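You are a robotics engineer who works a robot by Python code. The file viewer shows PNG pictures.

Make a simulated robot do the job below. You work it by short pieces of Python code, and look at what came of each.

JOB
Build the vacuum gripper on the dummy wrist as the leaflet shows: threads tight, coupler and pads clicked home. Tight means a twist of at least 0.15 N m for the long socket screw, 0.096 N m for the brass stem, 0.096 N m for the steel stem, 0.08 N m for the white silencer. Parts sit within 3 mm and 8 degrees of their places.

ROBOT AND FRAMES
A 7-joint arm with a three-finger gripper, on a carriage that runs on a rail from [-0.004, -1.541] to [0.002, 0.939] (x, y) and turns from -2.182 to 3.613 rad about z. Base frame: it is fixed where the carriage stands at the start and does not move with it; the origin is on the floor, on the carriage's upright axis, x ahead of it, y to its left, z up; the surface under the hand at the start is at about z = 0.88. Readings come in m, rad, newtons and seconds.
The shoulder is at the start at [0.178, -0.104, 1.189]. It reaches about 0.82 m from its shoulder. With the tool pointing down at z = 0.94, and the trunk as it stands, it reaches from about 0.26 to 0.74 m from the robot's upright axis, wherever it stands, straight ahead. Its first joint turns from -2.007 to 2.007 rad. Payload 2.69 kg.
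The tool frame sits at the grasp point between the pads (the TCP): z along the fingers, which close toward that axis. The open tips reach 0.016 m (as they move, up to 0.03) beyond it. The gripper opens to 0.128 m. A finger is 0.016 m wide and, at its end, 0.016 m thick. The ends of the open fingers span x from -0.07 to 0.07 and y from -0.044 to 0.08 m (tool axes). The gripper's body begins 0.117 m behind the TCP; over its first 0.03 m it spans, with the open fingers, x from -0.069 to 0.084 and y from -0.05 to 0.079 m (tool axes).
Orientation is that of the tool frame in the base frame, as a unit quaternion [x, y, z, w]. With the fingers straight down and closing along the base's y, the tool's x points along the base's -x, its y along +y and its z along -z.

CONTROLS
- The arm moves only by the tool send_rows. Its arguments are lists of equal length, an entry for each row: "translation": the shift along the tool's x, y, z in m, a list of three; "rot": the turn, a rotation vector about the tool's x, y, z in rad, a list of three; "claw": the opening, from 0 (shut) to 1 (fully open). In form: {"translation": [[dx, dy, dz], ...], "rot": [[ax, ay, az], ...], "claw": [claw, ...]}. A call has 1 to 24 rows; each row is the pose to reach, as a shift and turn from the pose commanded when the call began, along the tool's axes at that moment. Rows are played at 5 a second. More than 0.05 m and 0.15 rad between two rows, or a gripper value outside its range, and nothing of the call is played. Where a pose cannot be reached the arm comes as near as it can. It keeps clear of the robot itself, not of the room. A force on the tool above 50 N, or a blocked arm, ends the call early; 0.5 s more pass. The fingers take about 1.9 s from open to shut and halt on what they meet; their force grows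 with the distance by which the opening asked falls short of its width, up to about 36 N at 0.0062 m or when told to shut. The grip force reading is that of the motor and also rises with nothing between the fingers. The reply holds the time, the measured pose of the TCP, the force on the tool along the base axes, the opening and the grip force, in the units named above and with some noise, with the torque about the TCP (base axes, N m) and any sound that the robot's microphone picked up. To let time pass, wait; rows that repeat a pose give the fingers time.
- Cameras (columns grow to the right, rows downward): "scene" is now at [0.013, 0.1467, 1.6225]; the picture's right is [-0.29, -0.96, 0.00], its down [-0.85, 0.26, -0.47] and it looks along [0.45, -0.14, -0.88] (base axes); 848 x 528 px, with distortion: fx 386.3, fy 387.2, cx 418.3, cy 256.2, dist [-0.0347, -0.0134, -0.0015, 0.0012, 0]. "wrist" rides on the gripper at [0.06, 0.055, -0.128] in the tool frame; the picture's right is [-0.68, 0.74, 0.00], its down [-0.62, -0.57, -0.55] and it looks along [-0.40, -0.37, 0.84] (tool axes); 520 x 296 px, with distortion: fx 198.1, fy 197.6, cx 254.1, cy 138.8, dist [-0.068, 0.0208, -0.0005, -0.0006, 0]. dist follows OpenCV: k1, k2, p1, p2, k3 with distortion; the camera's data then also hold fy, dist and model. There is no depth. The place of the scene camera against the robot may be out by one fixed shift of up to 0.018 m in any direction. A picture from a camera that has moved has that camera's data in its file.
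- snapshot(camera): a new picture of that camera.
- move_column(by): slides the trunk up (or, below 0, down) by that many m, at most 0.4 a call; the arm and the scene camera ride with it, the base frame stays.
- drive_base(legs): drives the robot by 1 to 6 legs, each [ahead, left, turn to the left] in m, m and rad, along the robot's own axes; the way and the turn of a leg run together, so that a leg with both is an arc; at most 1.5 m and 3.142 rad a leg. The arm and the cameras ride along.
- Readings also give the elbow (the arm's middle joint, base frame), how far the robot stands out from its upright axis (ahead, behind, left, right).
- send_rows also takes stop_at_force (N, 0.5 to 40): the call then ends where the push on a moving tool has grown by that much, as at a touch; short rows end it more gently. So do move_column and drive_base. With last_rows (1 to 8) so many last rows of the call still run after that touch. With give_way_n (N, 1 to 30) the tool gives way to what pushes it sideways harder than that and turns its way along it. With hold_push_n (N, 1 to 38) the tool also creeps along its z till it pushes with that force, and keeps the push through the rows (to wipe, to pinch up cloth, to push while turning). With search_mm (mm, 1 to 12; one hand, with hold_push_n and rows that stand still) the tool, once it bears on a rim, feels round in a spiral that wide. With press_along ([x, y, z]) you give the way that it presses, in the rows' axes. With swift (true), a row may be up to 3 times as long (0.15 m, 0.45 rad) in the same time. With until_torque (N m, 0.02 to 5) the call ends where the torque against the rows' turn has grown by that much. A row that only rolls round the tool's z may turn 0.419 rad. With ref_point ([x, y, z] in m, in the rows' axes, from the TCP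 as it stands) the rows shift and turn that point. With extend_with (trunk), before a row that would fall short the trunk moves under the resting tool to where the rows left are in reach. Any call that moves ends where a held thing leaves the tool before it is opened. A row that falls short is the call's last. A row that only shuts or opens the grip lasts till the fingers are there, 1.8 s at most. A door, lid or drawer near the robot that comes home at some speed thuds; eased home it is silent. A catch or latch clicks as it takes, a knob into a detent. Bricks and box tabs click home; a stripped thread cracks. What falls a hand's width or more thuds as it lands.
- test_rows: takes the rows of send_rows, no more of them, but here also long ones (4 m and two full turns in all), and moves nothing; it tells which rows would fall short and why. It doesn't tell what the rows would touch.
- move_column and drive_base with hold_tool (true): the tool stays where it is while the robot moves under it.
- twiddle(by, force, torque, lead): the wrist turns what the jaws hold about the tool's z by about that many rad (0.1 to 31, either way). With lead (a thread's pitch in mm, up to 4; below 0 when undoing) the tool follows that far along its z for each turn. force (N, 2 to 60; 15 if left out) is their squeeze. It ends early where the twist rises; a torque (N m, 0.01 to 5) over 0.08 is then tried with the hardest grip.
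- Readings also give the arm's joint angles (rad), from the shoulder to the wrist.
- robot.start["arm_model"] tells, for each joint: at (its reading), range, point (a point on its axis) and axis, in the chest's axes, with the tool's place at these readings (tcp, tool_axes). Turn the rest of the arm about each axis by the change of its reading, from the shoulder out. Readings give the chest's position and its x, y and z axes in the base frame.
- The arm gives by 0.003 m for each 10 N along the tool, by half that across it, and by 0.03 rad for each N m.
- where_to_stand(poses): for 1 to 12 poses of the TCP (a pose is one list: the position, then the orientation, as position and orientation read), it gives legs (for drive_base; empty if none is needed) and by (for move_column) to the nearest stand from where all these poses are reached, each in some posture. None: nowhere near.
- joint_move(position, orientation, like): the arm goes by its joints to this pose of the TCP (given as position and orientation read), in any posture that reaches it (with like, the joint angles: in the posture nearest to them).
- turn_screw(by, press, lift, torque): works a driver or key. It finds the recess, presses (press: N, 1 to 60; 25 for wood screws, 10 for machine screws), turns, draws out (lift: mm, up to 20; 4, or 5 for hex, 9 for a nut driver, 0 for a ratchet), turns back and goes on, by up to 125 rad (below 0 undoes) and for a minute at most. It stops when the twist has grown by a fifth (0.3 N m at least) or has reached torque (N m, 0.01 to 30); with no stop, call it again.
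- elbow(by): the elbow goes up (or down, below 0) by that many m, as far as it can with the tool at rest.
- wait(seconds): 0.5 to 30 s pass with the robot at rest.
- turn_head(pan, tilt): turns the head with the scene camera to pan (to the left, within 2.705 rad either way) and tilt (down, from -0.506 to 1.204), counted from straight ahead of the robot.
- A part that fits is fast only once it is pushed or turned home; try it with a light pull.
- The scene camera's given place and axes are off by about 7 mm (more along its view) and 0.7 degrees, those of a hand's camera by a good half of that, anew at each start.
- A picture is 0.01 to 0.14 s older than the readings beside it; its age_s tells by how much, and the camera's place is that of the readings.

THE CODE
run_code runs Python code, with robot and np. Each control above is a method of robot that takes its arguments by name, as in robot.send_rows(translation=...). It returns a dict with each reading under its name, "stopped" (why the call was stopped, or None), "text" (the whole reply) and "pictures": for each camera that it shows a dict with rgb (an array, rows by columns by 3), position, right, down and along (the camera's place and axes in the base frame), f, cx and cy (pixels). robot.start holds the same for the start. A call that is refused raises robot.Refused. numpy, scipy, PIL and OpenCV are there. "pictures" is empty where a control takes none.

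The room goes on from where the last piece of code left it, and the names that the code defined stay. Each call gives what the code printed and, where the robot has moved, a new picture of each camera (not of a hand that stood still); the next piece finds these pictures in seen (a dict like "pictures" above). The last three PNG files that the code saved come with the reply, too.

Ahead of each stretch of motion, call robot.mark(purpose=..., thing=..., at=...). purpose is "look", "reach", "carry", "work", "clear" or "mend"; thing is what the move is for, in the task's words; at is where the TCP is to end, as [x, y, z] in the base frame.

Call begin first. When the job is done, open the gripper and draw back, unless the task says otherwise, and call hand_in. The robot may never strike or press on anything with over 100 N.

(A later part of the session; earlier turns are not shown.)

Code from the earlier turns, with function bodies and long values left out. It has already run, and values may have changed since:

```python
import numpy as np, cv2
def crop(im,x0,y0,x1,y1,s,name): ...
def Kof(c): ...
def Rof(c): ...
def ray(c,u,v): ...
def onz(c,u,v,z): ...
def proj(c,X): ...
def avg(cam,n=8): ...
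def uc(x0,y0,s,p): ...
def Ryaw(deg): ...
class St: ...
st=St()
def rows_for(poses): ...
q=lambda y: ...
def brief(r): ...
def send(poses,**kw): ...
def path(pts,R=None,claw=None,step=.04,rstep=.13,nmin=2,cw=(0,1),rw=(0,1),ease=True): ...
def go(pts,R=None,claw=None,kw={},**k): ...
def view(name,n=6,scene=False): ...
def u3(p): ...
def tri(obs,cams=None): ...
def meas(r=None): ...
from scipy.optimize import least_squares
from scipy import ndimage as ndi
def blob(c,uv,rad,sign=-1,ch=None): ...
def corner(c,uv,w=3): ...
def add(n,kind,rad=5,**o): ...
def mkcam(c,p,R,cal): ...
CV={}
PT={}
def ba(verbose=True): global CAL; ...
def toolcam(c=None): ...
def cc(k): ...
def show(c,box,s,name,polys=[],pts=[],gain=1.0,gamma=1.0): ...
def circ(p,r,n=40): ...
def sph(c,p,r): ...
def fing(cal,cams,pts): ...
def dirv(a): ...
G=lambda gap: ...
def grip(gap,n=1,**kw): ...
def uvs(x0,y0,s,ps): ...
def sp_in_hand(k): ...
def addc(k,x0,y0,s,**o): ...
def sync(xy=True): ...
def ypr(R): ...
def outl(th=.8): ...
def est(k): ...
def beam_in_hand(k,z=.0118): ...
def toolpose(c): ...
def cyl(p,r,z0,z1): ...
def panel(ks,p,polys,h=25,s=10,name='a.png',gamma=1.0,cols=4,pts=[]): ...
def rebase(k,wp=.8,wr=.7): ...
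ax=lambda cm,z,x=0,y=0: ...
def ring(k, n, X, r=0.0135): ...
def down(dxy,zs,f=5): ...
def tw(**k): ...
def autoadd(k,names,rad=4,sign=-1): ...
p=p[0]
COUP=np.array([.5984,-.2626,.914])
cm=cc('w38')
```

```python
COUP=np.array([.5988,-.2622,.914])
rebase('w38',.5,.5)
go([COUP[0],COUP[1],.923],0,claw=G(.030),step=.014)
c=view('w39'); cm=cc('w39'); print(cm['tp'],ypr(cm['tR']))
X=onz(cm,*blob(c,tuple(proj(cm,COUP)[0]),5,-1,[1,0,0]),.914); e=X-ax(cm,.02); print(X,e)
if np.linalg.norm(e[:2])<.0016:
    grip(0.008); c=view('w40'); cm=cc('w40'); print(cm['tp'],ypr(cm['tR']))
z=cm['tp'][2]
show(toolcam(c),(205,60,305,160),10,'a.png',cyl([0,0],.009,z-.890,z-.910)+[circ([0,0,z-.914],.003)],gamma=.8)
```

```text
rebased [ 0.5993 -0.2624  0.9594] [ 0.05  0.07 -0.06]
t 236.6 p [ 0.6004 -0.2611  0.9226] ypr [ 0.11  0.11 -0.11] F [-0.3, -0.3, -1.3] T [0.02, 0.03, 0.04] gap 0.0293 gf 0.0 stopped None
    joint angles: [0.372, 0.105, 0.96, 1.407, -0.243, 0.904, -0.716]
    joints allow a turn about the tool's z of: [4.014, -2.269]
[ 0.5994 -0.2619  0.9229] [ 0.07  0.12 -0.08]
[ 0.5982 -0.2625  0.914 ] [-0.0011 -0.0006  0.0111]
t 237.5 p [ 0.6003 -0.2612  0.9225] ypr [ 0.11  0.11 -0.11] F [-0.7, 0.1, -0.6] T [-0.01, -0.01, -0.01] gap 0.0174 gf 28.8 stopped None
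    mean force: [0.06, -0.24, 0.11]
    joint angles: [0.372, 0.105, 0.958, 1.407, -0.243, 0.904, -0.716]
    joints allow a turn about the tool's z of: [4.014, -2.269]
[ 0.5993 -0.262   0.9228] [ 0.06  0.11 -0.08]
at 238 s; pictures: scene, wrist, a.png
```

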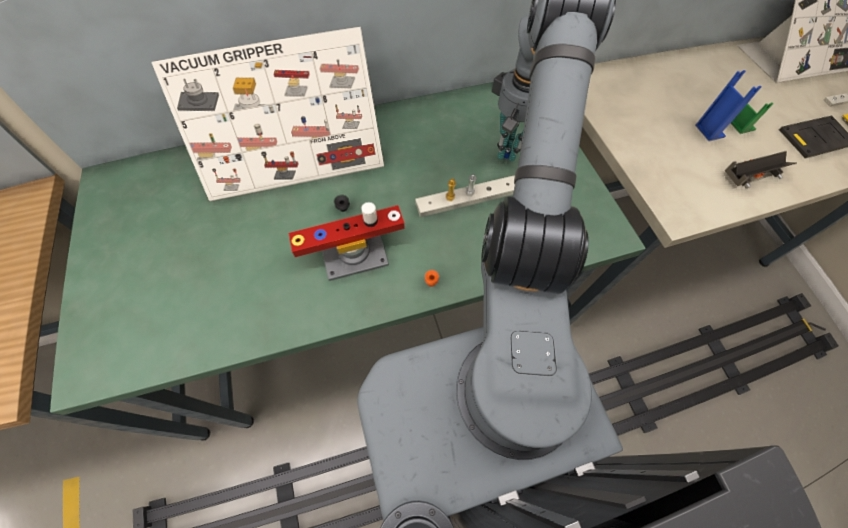

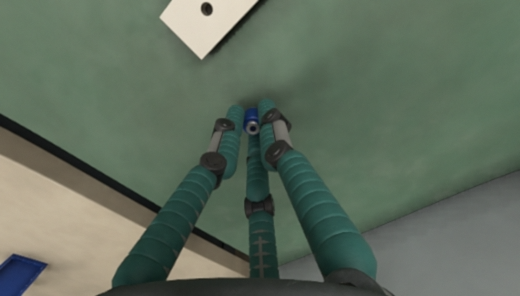

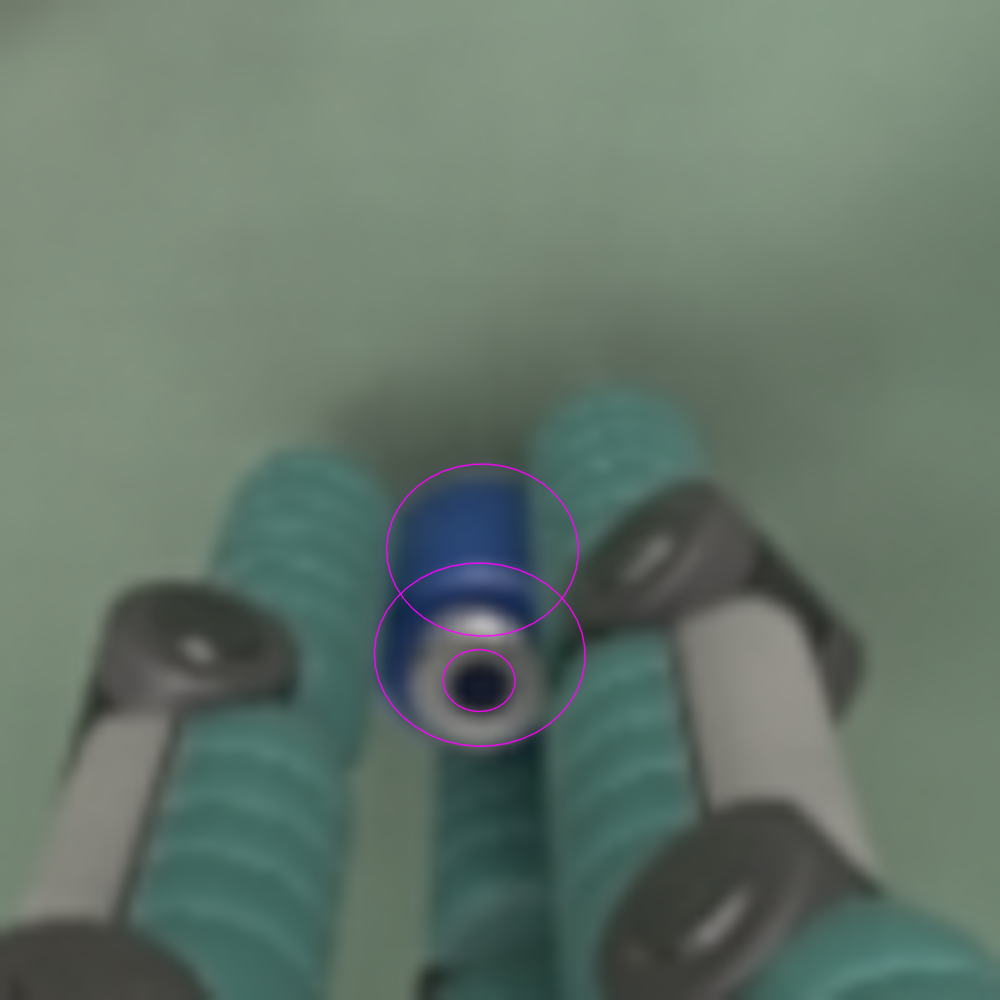

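```python
BL=np.array([.4453,.2100,.9826])
robot.mark(purpose='carry',thing='blue coupler',at=[.4453,.210,1.015])
p0=st.p.copy()
go([p0+[-.001,.003,.03],[.58,-.18,1.01],[.55,-.03,1.06],[.505,.13,1.07],[.455,.20,1.055],[BL[0],BL[1],1.036]],0)
c=view('w41'); cm=cc('w41'); print(cm['tp'],ypr(cm['tR']))
show(cm,(205,60,305,160),10,'a.png',[circ(BL,.012),circ(BL,.0045),circ(ax(cm,.0448),.004)],gamma=.8)
show(cm,(100,0,400,220),4,'b.png',cyl([.446,.1097],.013,.9826,1.0274)+[circ([.445,.2530,.9826],.012)],gamma=.8,pts=[PT['bolt_fl'],PT['bolt_fr']])
```

```text
t 241.6 p [0.4453 0.2104 1.0368] ypr [ 0.11 -0.11  0.11] F [-0.9, 0.1, 0.1] T [0.0, 0.0, 0.02] gap 0.0174 gf 28.1 stopped None
    joint angles: [-0.44, -0.093, 0.262, 2.21, -0.202, 0.775, 0.33]
    joints allow a turn about the tool's z of: [2.967, -3.491]
[0.4455 0.2099 1.0365] [ 0.12 -0.14  0.13]
at 242 s; pictures: scene, wrist, a.png, b.png
```

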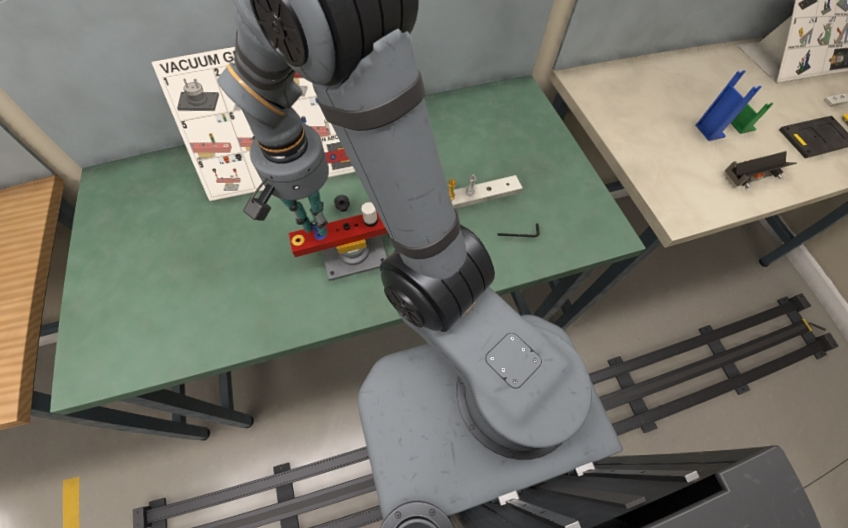

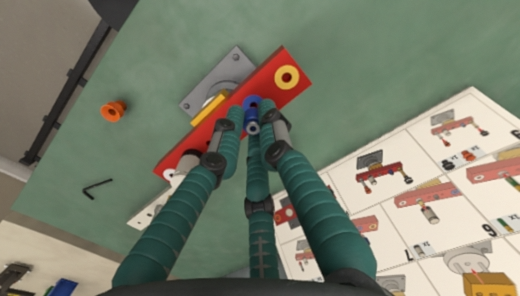

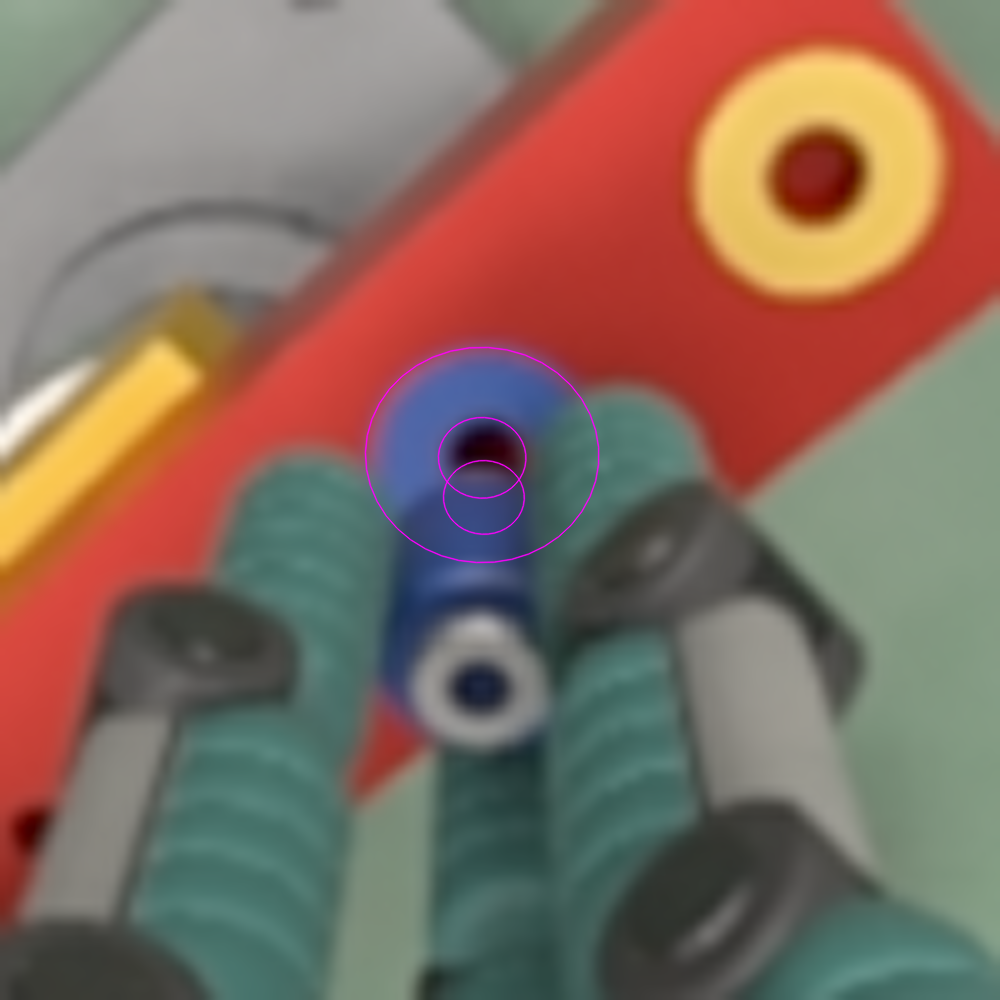

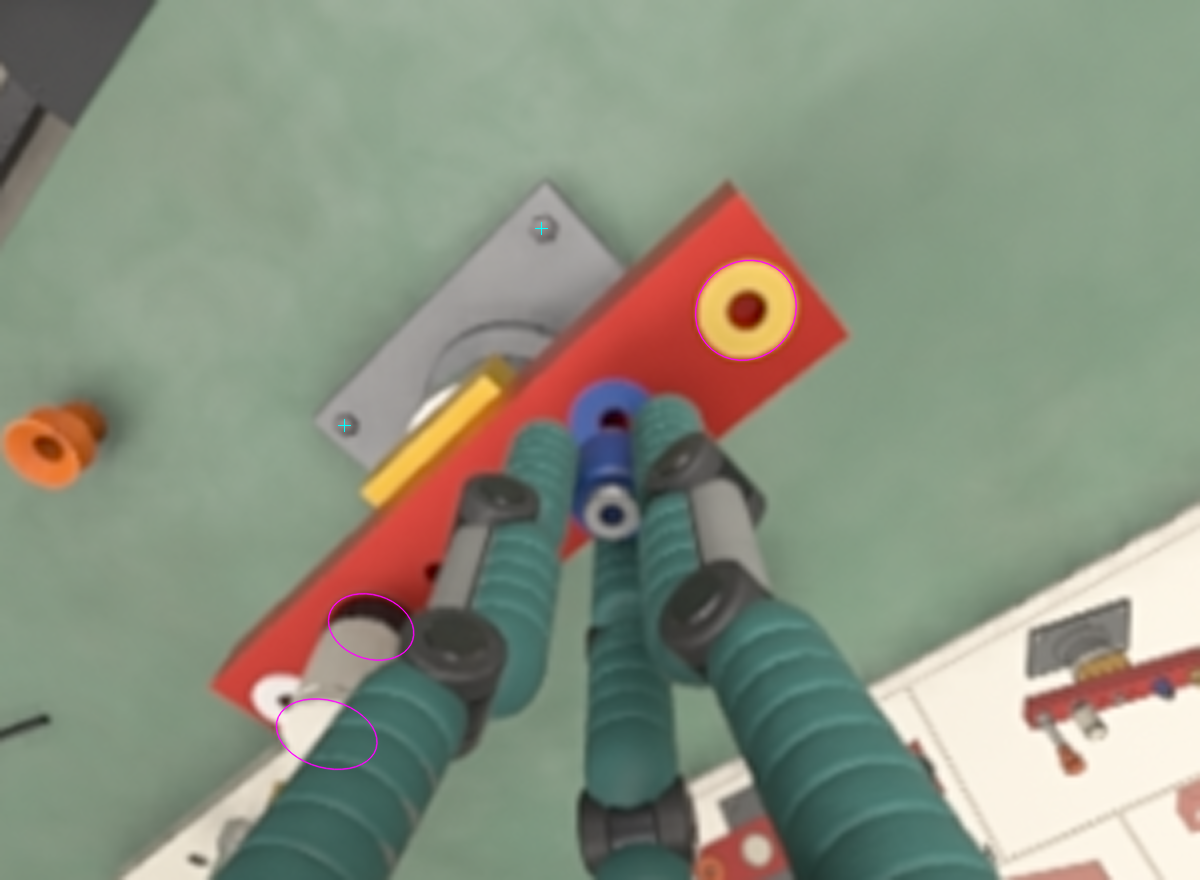

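```python
st.p[2]=1.0365
r=down([0,.0001],[1.033,1.030,1.028,1.026,1.024,1.022,1.020,1.018,1.016,1.014,1.012],5)
c=view('w42'); cm=cc('w42'); print(cm['tp'],ypr(cm['tR']))
show(cm,(205,60,305,160),10,'a.png',[circ(BL,.012),circ([.445,.2530,.9826],.012),circ(ax(cm,.0088),.003)],gamma=.8)
```

```text
t 244.4 p [0.4438 0.2098 1.0143] ypr [ 0.11 -0.11  0.23] F [0.2, 0.3, 0.7] T [0.11, 0.03, 0.01] gap 0.0174 gf 28.3 stopped stopped in row 11: the force on the tool changed by as much as was asked; the commanded pose now lies on the row's line, as far along as the tool got
    joint angles: [-0.442, -0.089, 0.323, 2.243, -0.166, 0.665, 0.353]
    joints allow a turn about the tool's z of: [2.967, -3.491]
    heard: snap
    stopped in row 11: the force on the tool changed by as much as was asked; the commanded pose now lies on the row's line, as far along as the tool got
[0.4441 0.2097 1.014 ] [ 0.07 -0.08  0.26]
at 244 s; pictures: scene, wrist, a.png
```

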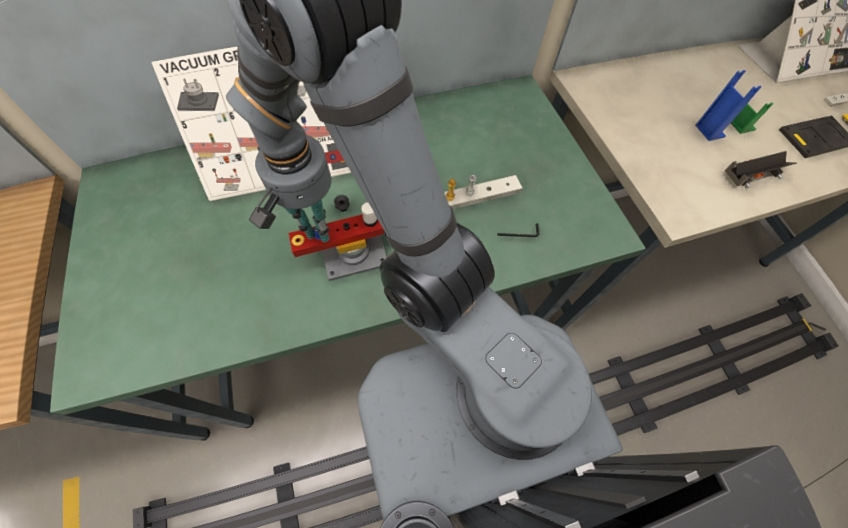

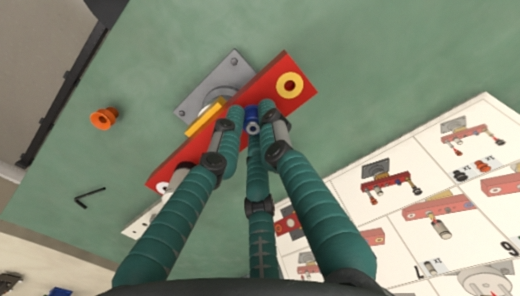

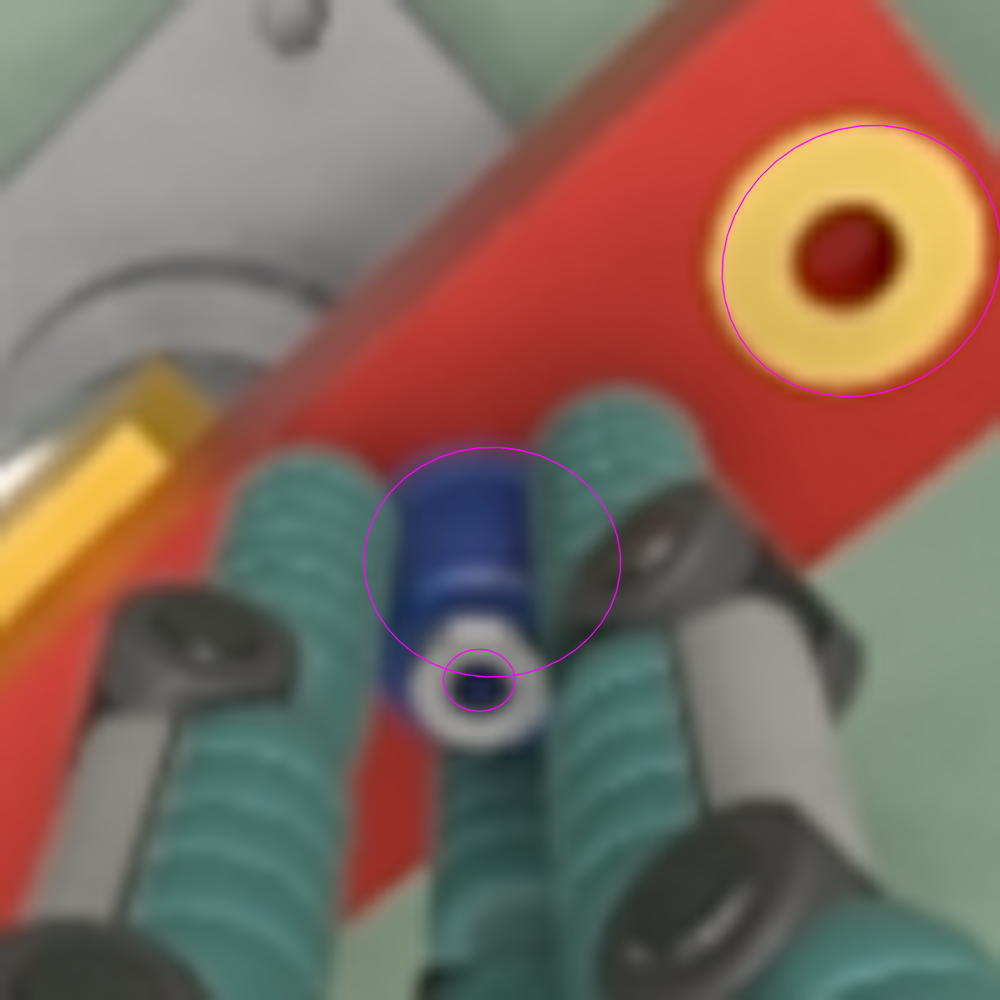

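```python
robot.mark(purpose='work',thing='blue coupler',at=[.4445,.210,1.015])
z0=st.p[2]
r=down([0,0],[z0+d for d in [.0005,.001,.0015,.002,.0025,.003,.0035]],3.5)
c=view('w43'); cm=cc('w43'); print(cm['tp'],ypr(cm['tR']))
for n,o in {'brass':dict(w1=(807,323),w2=(690,573),w3=(636,723),w14=(1226,572)),'steel':dict(w1=(735,391),w2=(641,616),w3=(603,754),w14=(1254,617))}.items():
    p,e=tri({k:u3(v) for k,v in o.items()},CV); print(n,p,e); PT[n]=p
for n,f in [('brass','a.png'),('steel','b.png')]:
    p=PT[n]; panel(['w1','w2','w3','w9','w23','w37'],np.r_[p[:2],.93],[circ([p[0],p[1],z],r) for z,r in [(.895,.009),(.907,.009),(.945,.007),(p[2],.003)]],h=26,s=10,gamma=.9,cols=3,name=f)
```

```text
t 245.7 p [0.4438 0.2099 1.0143] ypr [ 0.23 -0.12  0.23] F [-0.6, 0.0, -1.5] T [0.06, 0.06, 0.01] gap 0.0174 gf 28.4 stopped stopped in row 4: the force on the tool changed by as much as was asked; the commanded pose now lies on the row's line, as far along as the tool got
    joint angles: [-0.443, -0.089, 0.323, 2.243, -0.169, 0.665, 0.356]
    joints allow a turn about the tool's z of: [2.967, -3.491]
    stopped in row 4: the force on the tool changed by as much as was asked; the commanded pose now lies on the row's line, as far along as the tool got
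[0.4441 0.2098 1.014 ] [ 0.15 -0.09  0.22]
brass [ 0.5146 -0.0842  0.9598] {'w1': [-0.1, 0.2], 'w2': [0.2, -0.5], 'w3': [-0.1, 0.5], 'w14': [-0.2, -0.2]}
steel [ 0.5142 -0.131   0.9591] {'w1': [-0.1, 0.1], 'w2': [0.3, 0.1], 'w3': [-0.1, -0.0], 'w14': [-0.3, -0.0]}
at 246 s; pictures: scene, wrist, a.png, b.png
```

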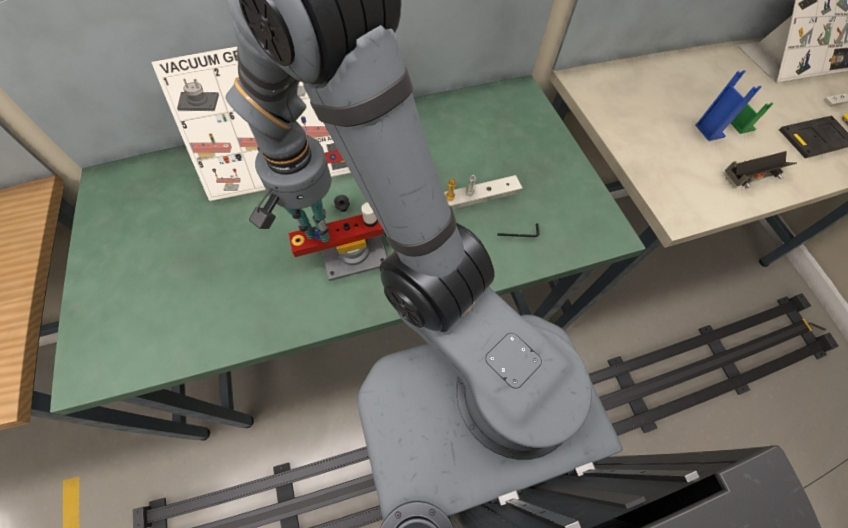

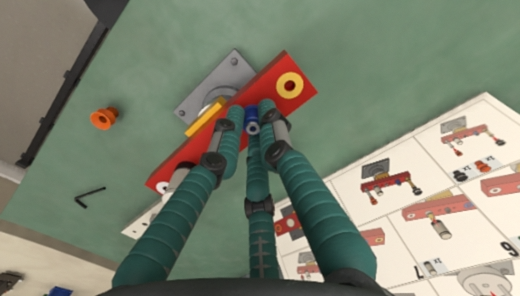

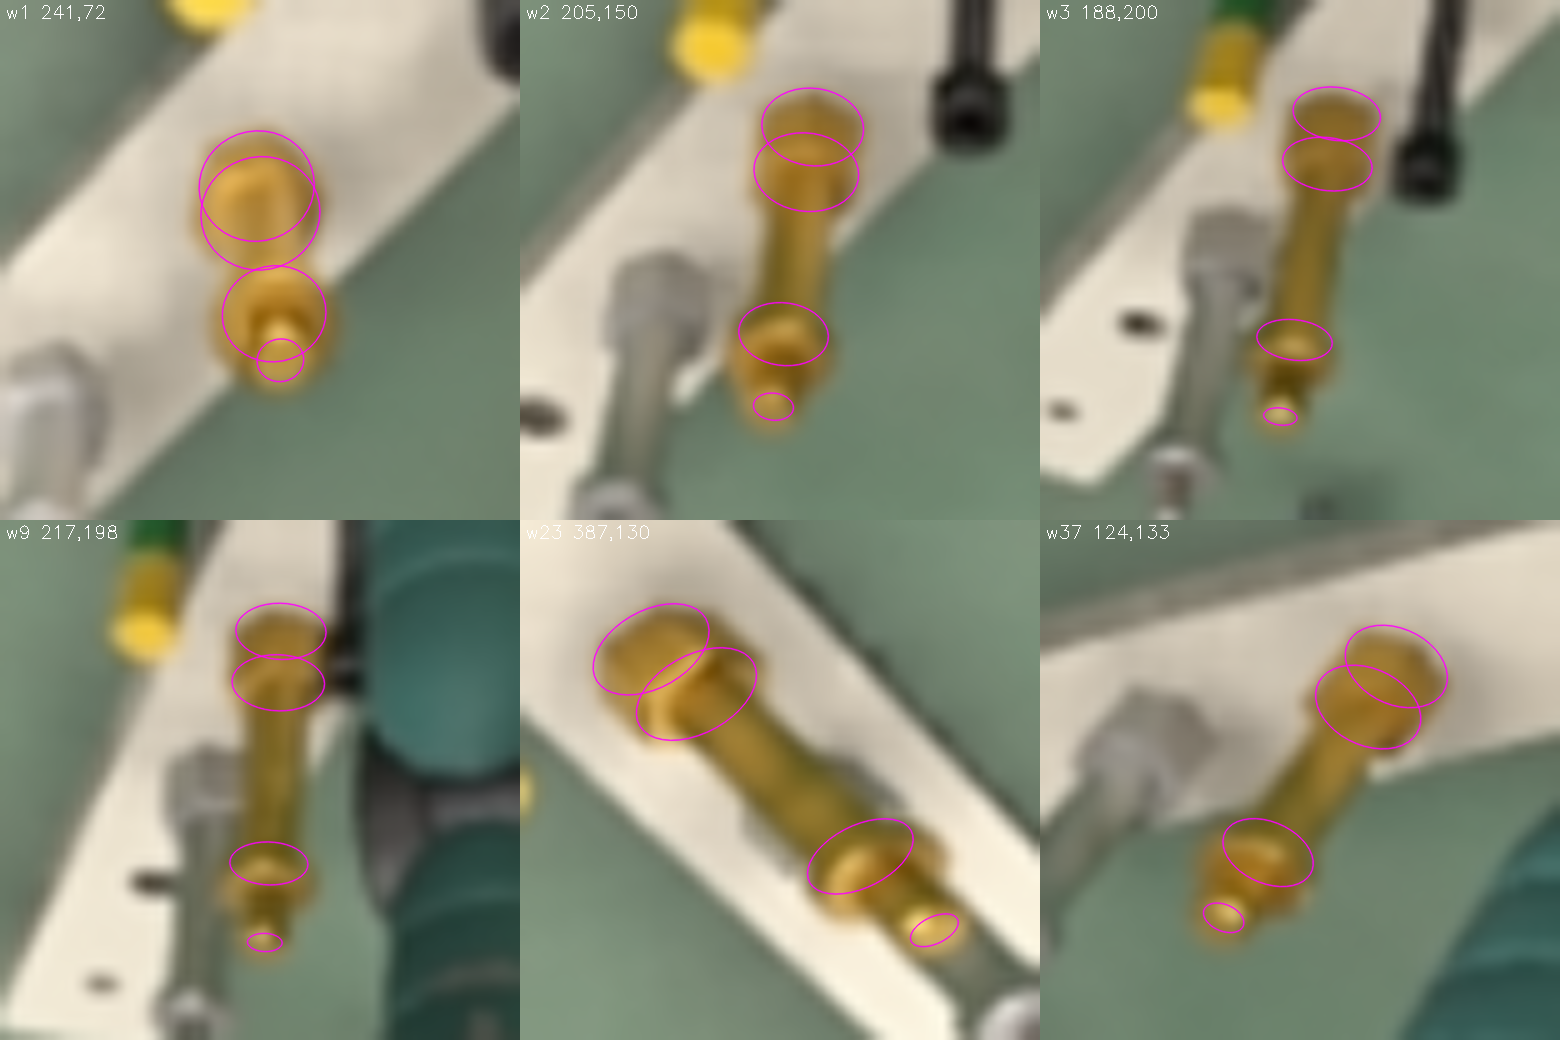

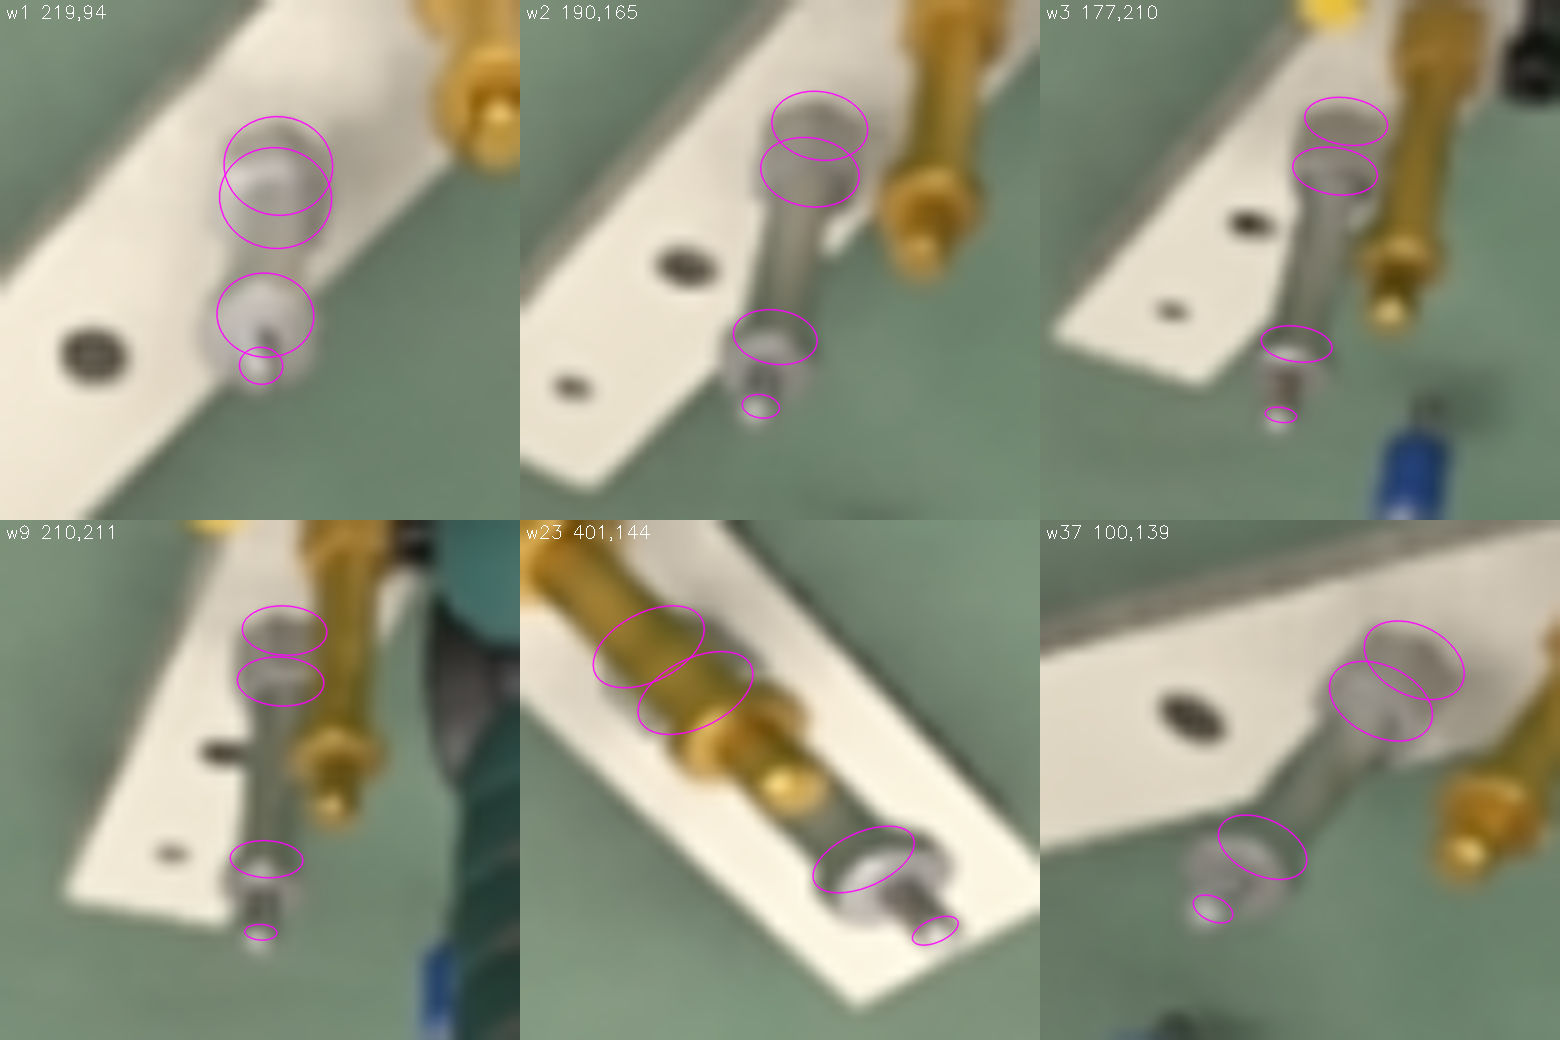

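```python
robot.mark(purpose='clear',thing='blue coupler',at=[.445,.21,1.045])
grip(.029)
st.p=(st.p+meas()[0])/2
BR=np.array([.5146,-.0844,.960])
robot.mark(purpose='reach',thing='brass stem',at=[.5146,-.0844,.968])
go([[.445,.21,1.035],[.46,.195,1.062],[.505,.10,1.07],[.514,-.04,1.03],[BR[0],BR[1],1.003]],0,claw=G(.030))
c=view('w44'); cm=cc('w44'); print(cm['tp'],ypr(cm['tR']))
def stem(p,dz=0,rn=.004): return [circ([p[0],p[1],z+dz],r) for z,r in [(.896,.009),(.950,.008),(.961,rn)]]
show(cm,(205,50,305,150),10,'a.png',stem(BR),gamma=.9)
```

```text
t 246.5 p [0.4438 0.2099 1.0143] ypr [ 0.23 -0.12  0.23] F [0.0, 0.4, 0.6] T [0.01, -0.03, -0.03] gap 0.0283 gf 0.2 stopped None
    mean force: [-0.06, -0.08, -0.18]
    joint angles: [-0.443, -0.089, 0.323, 2.243, -0.168, 0.665, 0.356]
    joints allow a turn about the tool's z of: [2.967, -3.491]
t 249.4 p [ 0.5149 -0.0846  1.0038] ypr [ 0.23 -0.12  0.34] F [0.1, 0.0, -0.2] T [-0.01, -0.01, -0.04] gap 0.0283 gf 0.0 stopped None
    joint angles: [0.159, 0.045, 0.415, 2.142, -0.166, 0.679, -0.387]
    joints allow a turn about the tool's z of: [3.665, -2.793]
[ 0.515  -0.0852  1.0037] [ 0.17 -0.09  0.32]
at 249 s; pictures: scene, wrist, a.png
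```

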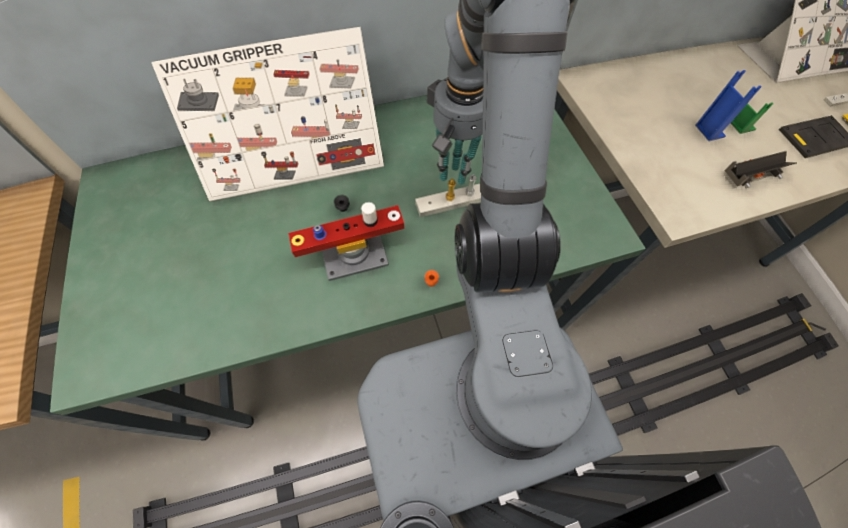

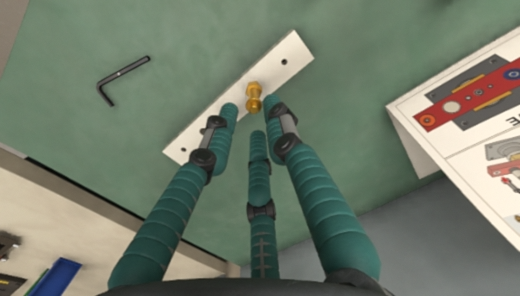

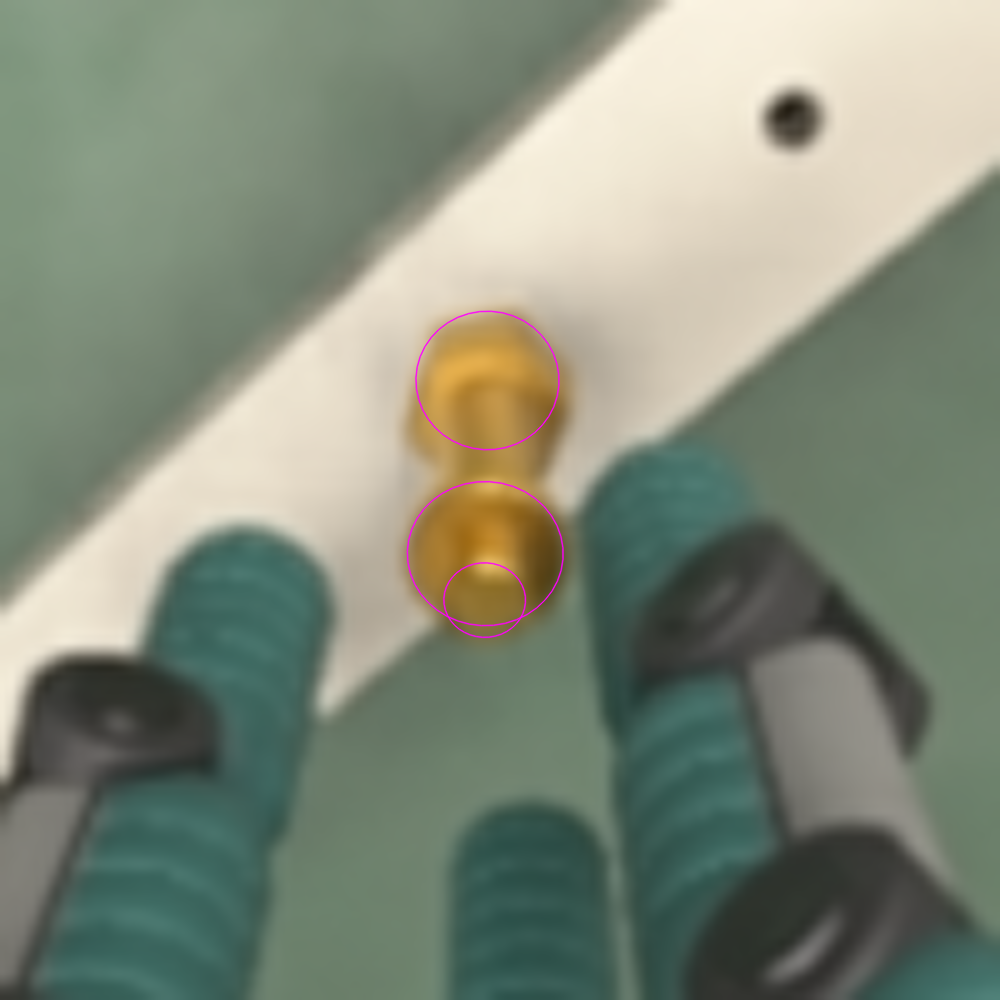

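```python
rebase('w44',.5,.7)
go([.5147,-.0843,.967],0,step=.014)
c=view('w45'); cm=cc('w45'); print(cm['tp'],ypr(cm['tR']))
e=ax(cm,.02)[:2]-[.5148,-.0842]; print(e)
if np.linalg.norm(e)<.0013:
    grip(0.0); c=view('w46'); cm=cc('w46'); print(cm['tp'],ypr(cm['tR']))
show(cm,(205,60,305,160),10,'a.png',stem(ax(cm,.02)),gamma=.9)
```

```text
rebased [ 0.5148 -0.0846  1.0034] [ 0.14 -0.07  0.23]
t 250.4 p [ 0.515  -0.0842  0.9673] ypr [ 0.23  0.12 -0.34] F [0.1, 0.1, -0.2] T [-0.02, 0.04, -0.01] gap 0.0283 gf 0.0 stopped None
    joint angles: [0.141, 0.058, 0.517, 2.168, -0.148, 0.531, -0.325]
    joints allow a turn about the tool's z of: [3.665, -2.793]
[ 0.5146 -0.0838  0.9673] [ 0.18  0.16 -0.31]
[-0.0002  0.0002]
t 251.4 p [ 0.5148 -0.0845  0.9673] ypr [ 0.23  0.   -0.34] F [-0.1, -0.6, -0.4] T [0.02, 0.01, 0.0] gap 0.0163 gf 35.6 stopped None
    mean force: [0.07, -0.08, -0.08]
    joint angles: [0.141, 0.058, 0.517, 2.169, -0.148, 0.531, -0.325]
    joints allow a turn about the tool's z of: [3.665, -2.793]
[ 0.5145 -0.0841  0.9673] [ 0.17  0.09 -0.31]
at 251 s; pictures: scene, wrist, a.png
```

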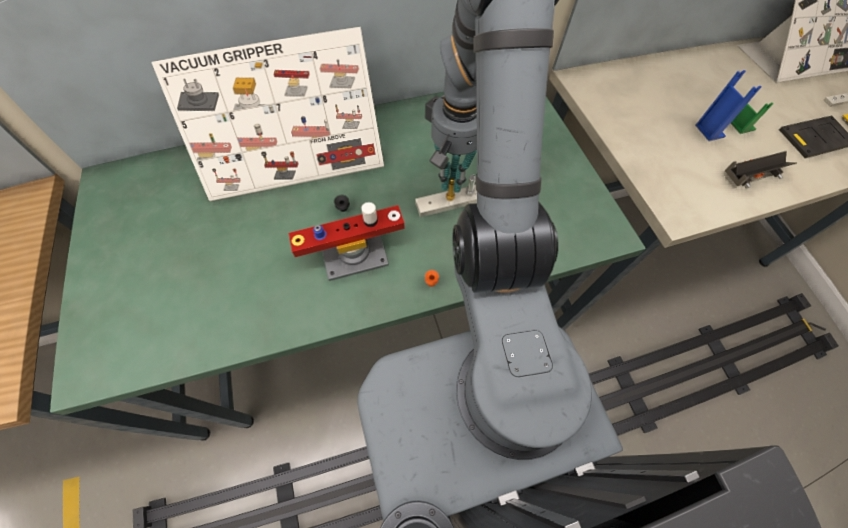

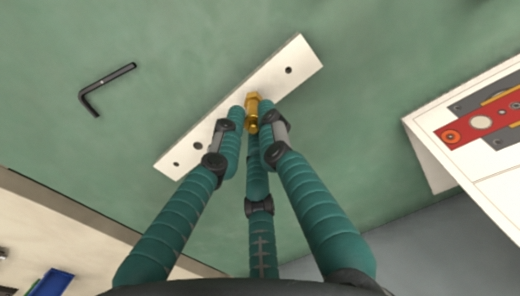

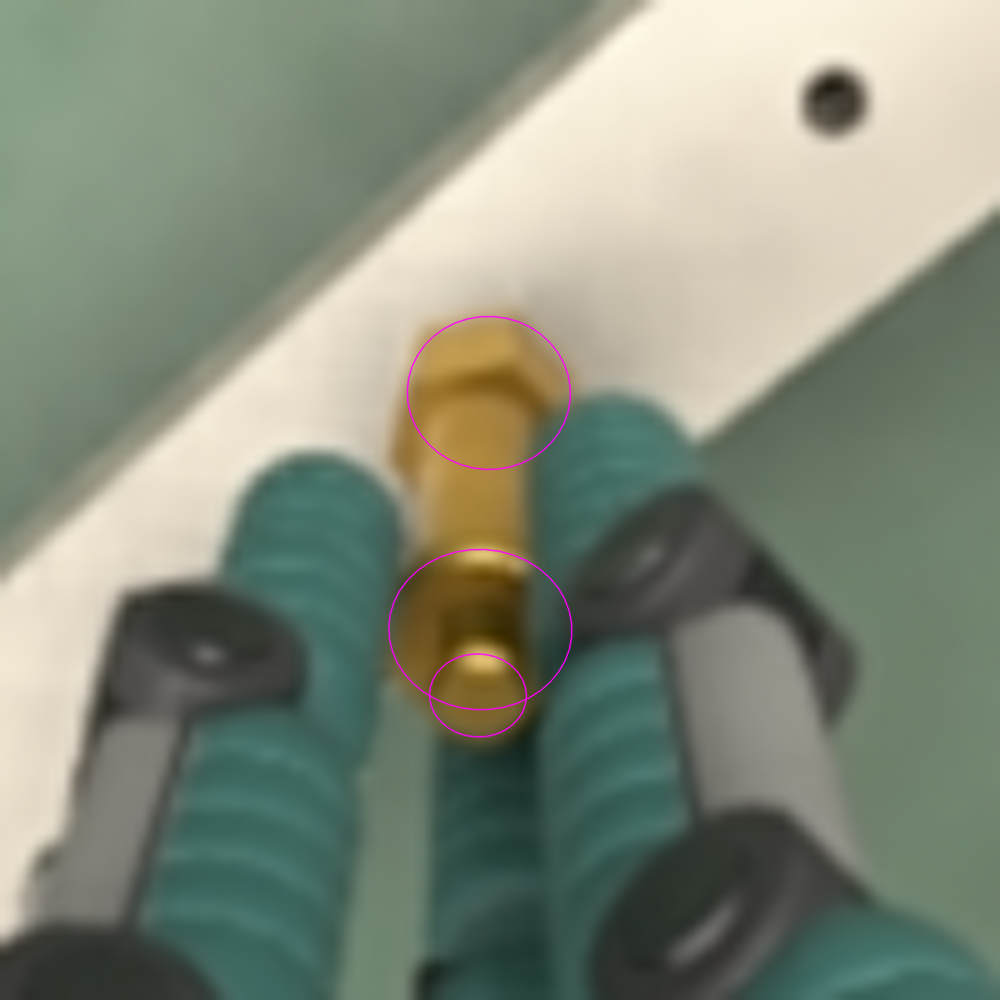

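```python
YE=np.array([.4448,.2529,.9826])
robot.mark(purpose='carry',thing='brass stem',at=[.4448,.2529,1.06])
p0=st.p.copy()
r=go([p0+[0,0,.012],p0+[0,0,.028],[.515,-.06,1.04],[.51,.07,1.09],[.49,.21,1.10],[.455,.25,1.09],[YE[0],YE[1],1.076]],0,step=.032)
c=view('w47'); cm=cc('w47'); print(cm['tp'],ypr(cm['tR']))
hs=lambda cm:[circ(ax(cm,z),r) for z,r in [(.0713,.009),(.0173,.008),(.0063,.004)]]
show(cm,(215,60,295,140),12,'a.png',[circ(YE,.012),circ(YE,.005)]+hs(cm),gamma=.9)
show(cm,(100,0,400,220),4,'b.png',cyl([.446,.1097],.013,.9826,1.0274)+cyl(BL,.009,.9826,1.002),gamma=.8,pts=[PT['bolt_fl'],PT['bolt_fr']])
```

```text
t 255.5 p [0.445  0.2557 1.075 ] ypr [ 0.11  0.   -0.34] F [-0.1, -0.2, 0.0] T [-0.01, -0.04, 0.0] gap 0.0163 gf 35.9 stopped None
    joint angles: [-0.489, -0.148, 0.253, 2.019, -0.279, 1.021, 0.367]
    joints allow a turn about the tool's z of: [2.967, -3.491]
[0.4447 0.2548 1.0751] [ 0.08  0.02 -0.3 ]
at 255 s; pictures: scene, wrist, a.png, b.png
```

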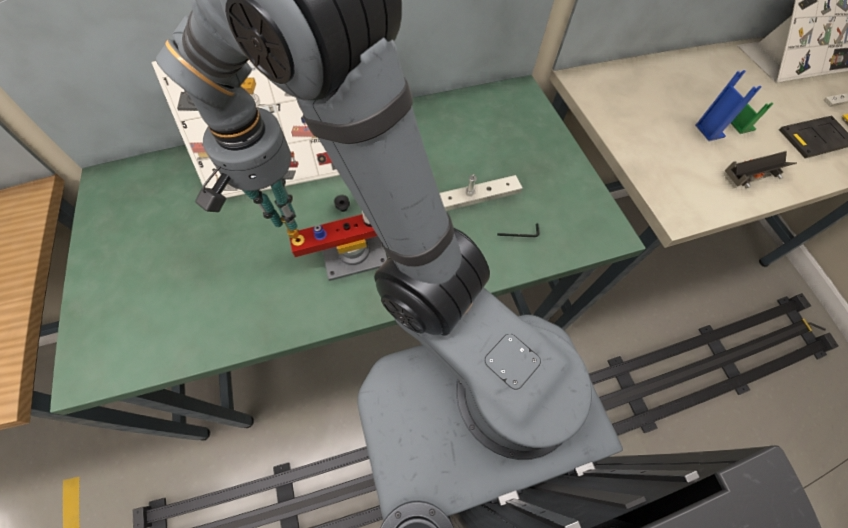

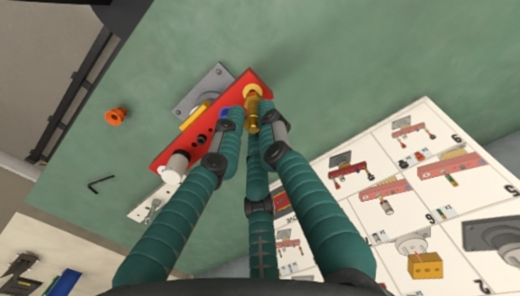

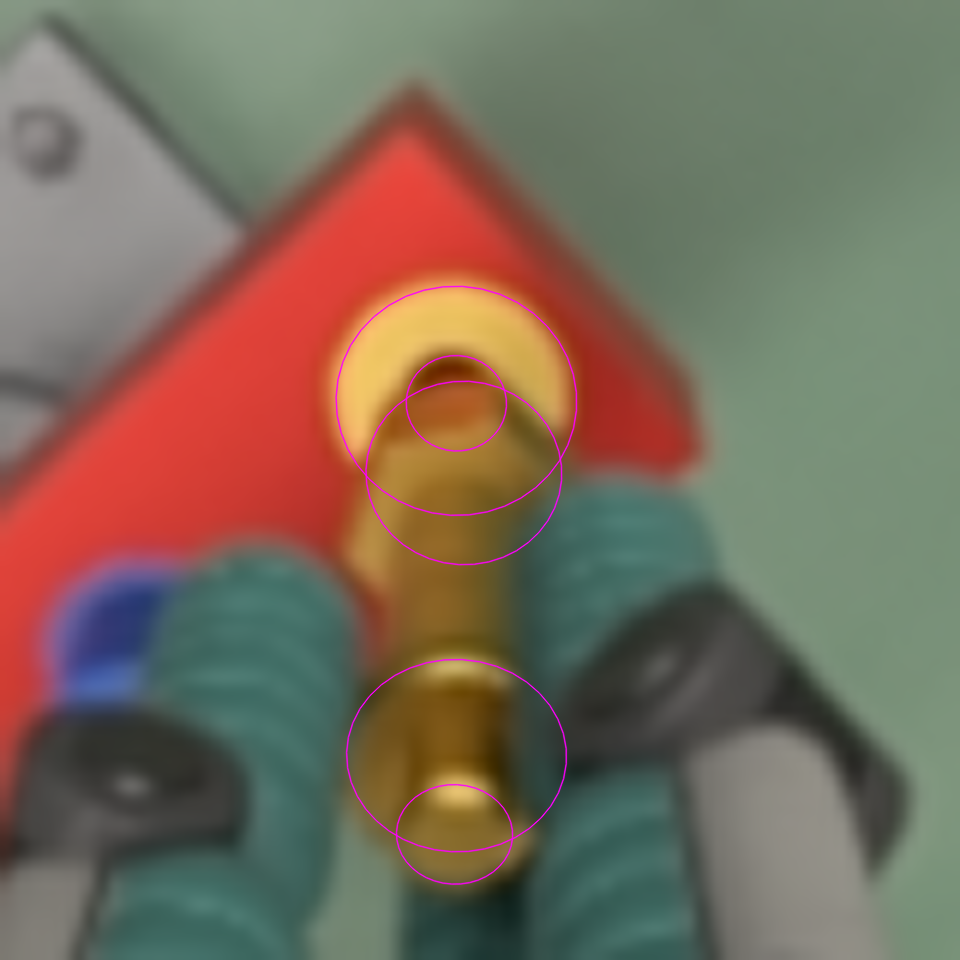

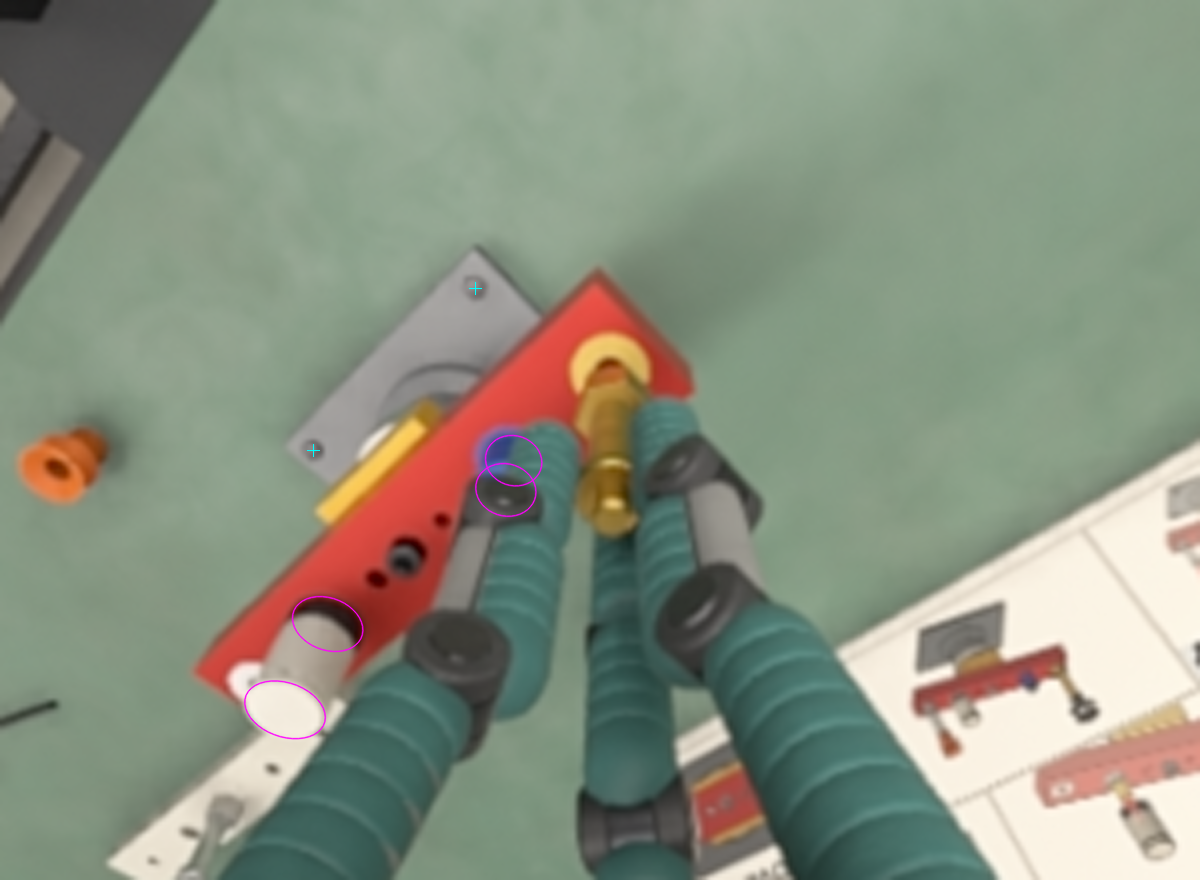

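```python
def ringfit(k,X,ch=[0,1,0],arc=100):
    # fit the near, unhidden arc of a 24 mm ring on the beam; returns its centre in this view's frame
    c=cc(k); g=c['f32']@np.array(ch,float); d=c['position']-X; a0=np.arctan2(d[1],d[0]); X=np.array(X,float); pts=[]
    for a in a0+np.radians(np.linspace(-arc,arc,31)):
        rr=np.linspace(.0095,.0148,54); P_=X+rr[:,None]*[np.cos(a),np.sin(a),0]; uv=proj(c,P_)
        v=ndi.map_coordinates(g,[uv[:,1],uv[:,0]],order=3); i=np.argmin(np.gradient(v))
        if v[0]-v[-1]>50 and 0<i<53: pts.append(P_[i,:2])
    pts=np.array(pts); s=least_squares(lambda x:(np.linalg.norm(pts-x,axis=1)-.012)*1000,X[:2],x_scale=.001,loss='soft_l1',f_scale=.2)
    print('ringfit',len(pts),s.x,s.fun.std().round(2)); return np.r_[s.x,X[2]]
print(ringfit('w47',YE)-ax(cm,.08))
st.p[2]=1.0755
r=down([-.0004,-.0008],[1.073,1.071,1.069,1.068],4)
c=view('w48'); cm=cc('w48'); print(cm['tp'],ypr(cm['tR']))
Y=ringfit('w48',YE,arc=90); print(Y-ax(cm,.08))
show(cm,(215,60,295,140),12,'a.png',[circ(Y,.012),circ(Y,.005)]+hs(cm),gamma=.9)
```

```text
ringfit 31 [0.4442 0.2527] 0.15
[-0.0005 -0.0016 -0.0125]
t 256.6 p [0.4446 0.2539 1.068 ] ypr [ 0.11  0.   -0.34] F [0.6, -0.2, -0.9] T [-0.01, 0.03, 0.01] gap 0.0163 gf 35.9 stopped None
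    joint angles: [-0.489, -0.148, 0.264, 2.04, -0.267, 0.983, 0.377]
    joints allow a turn about the tool's z of: [2.967, -3.491]
[0.4448 0.253  1.068 ] [ 0.11  0.   -0.26]
ringfit 31 [0.4448 0.2523] 0.16
[ 0.     -0.0004 -0.0054]
at 257 s; pictures: scene, wrist, a.png
```

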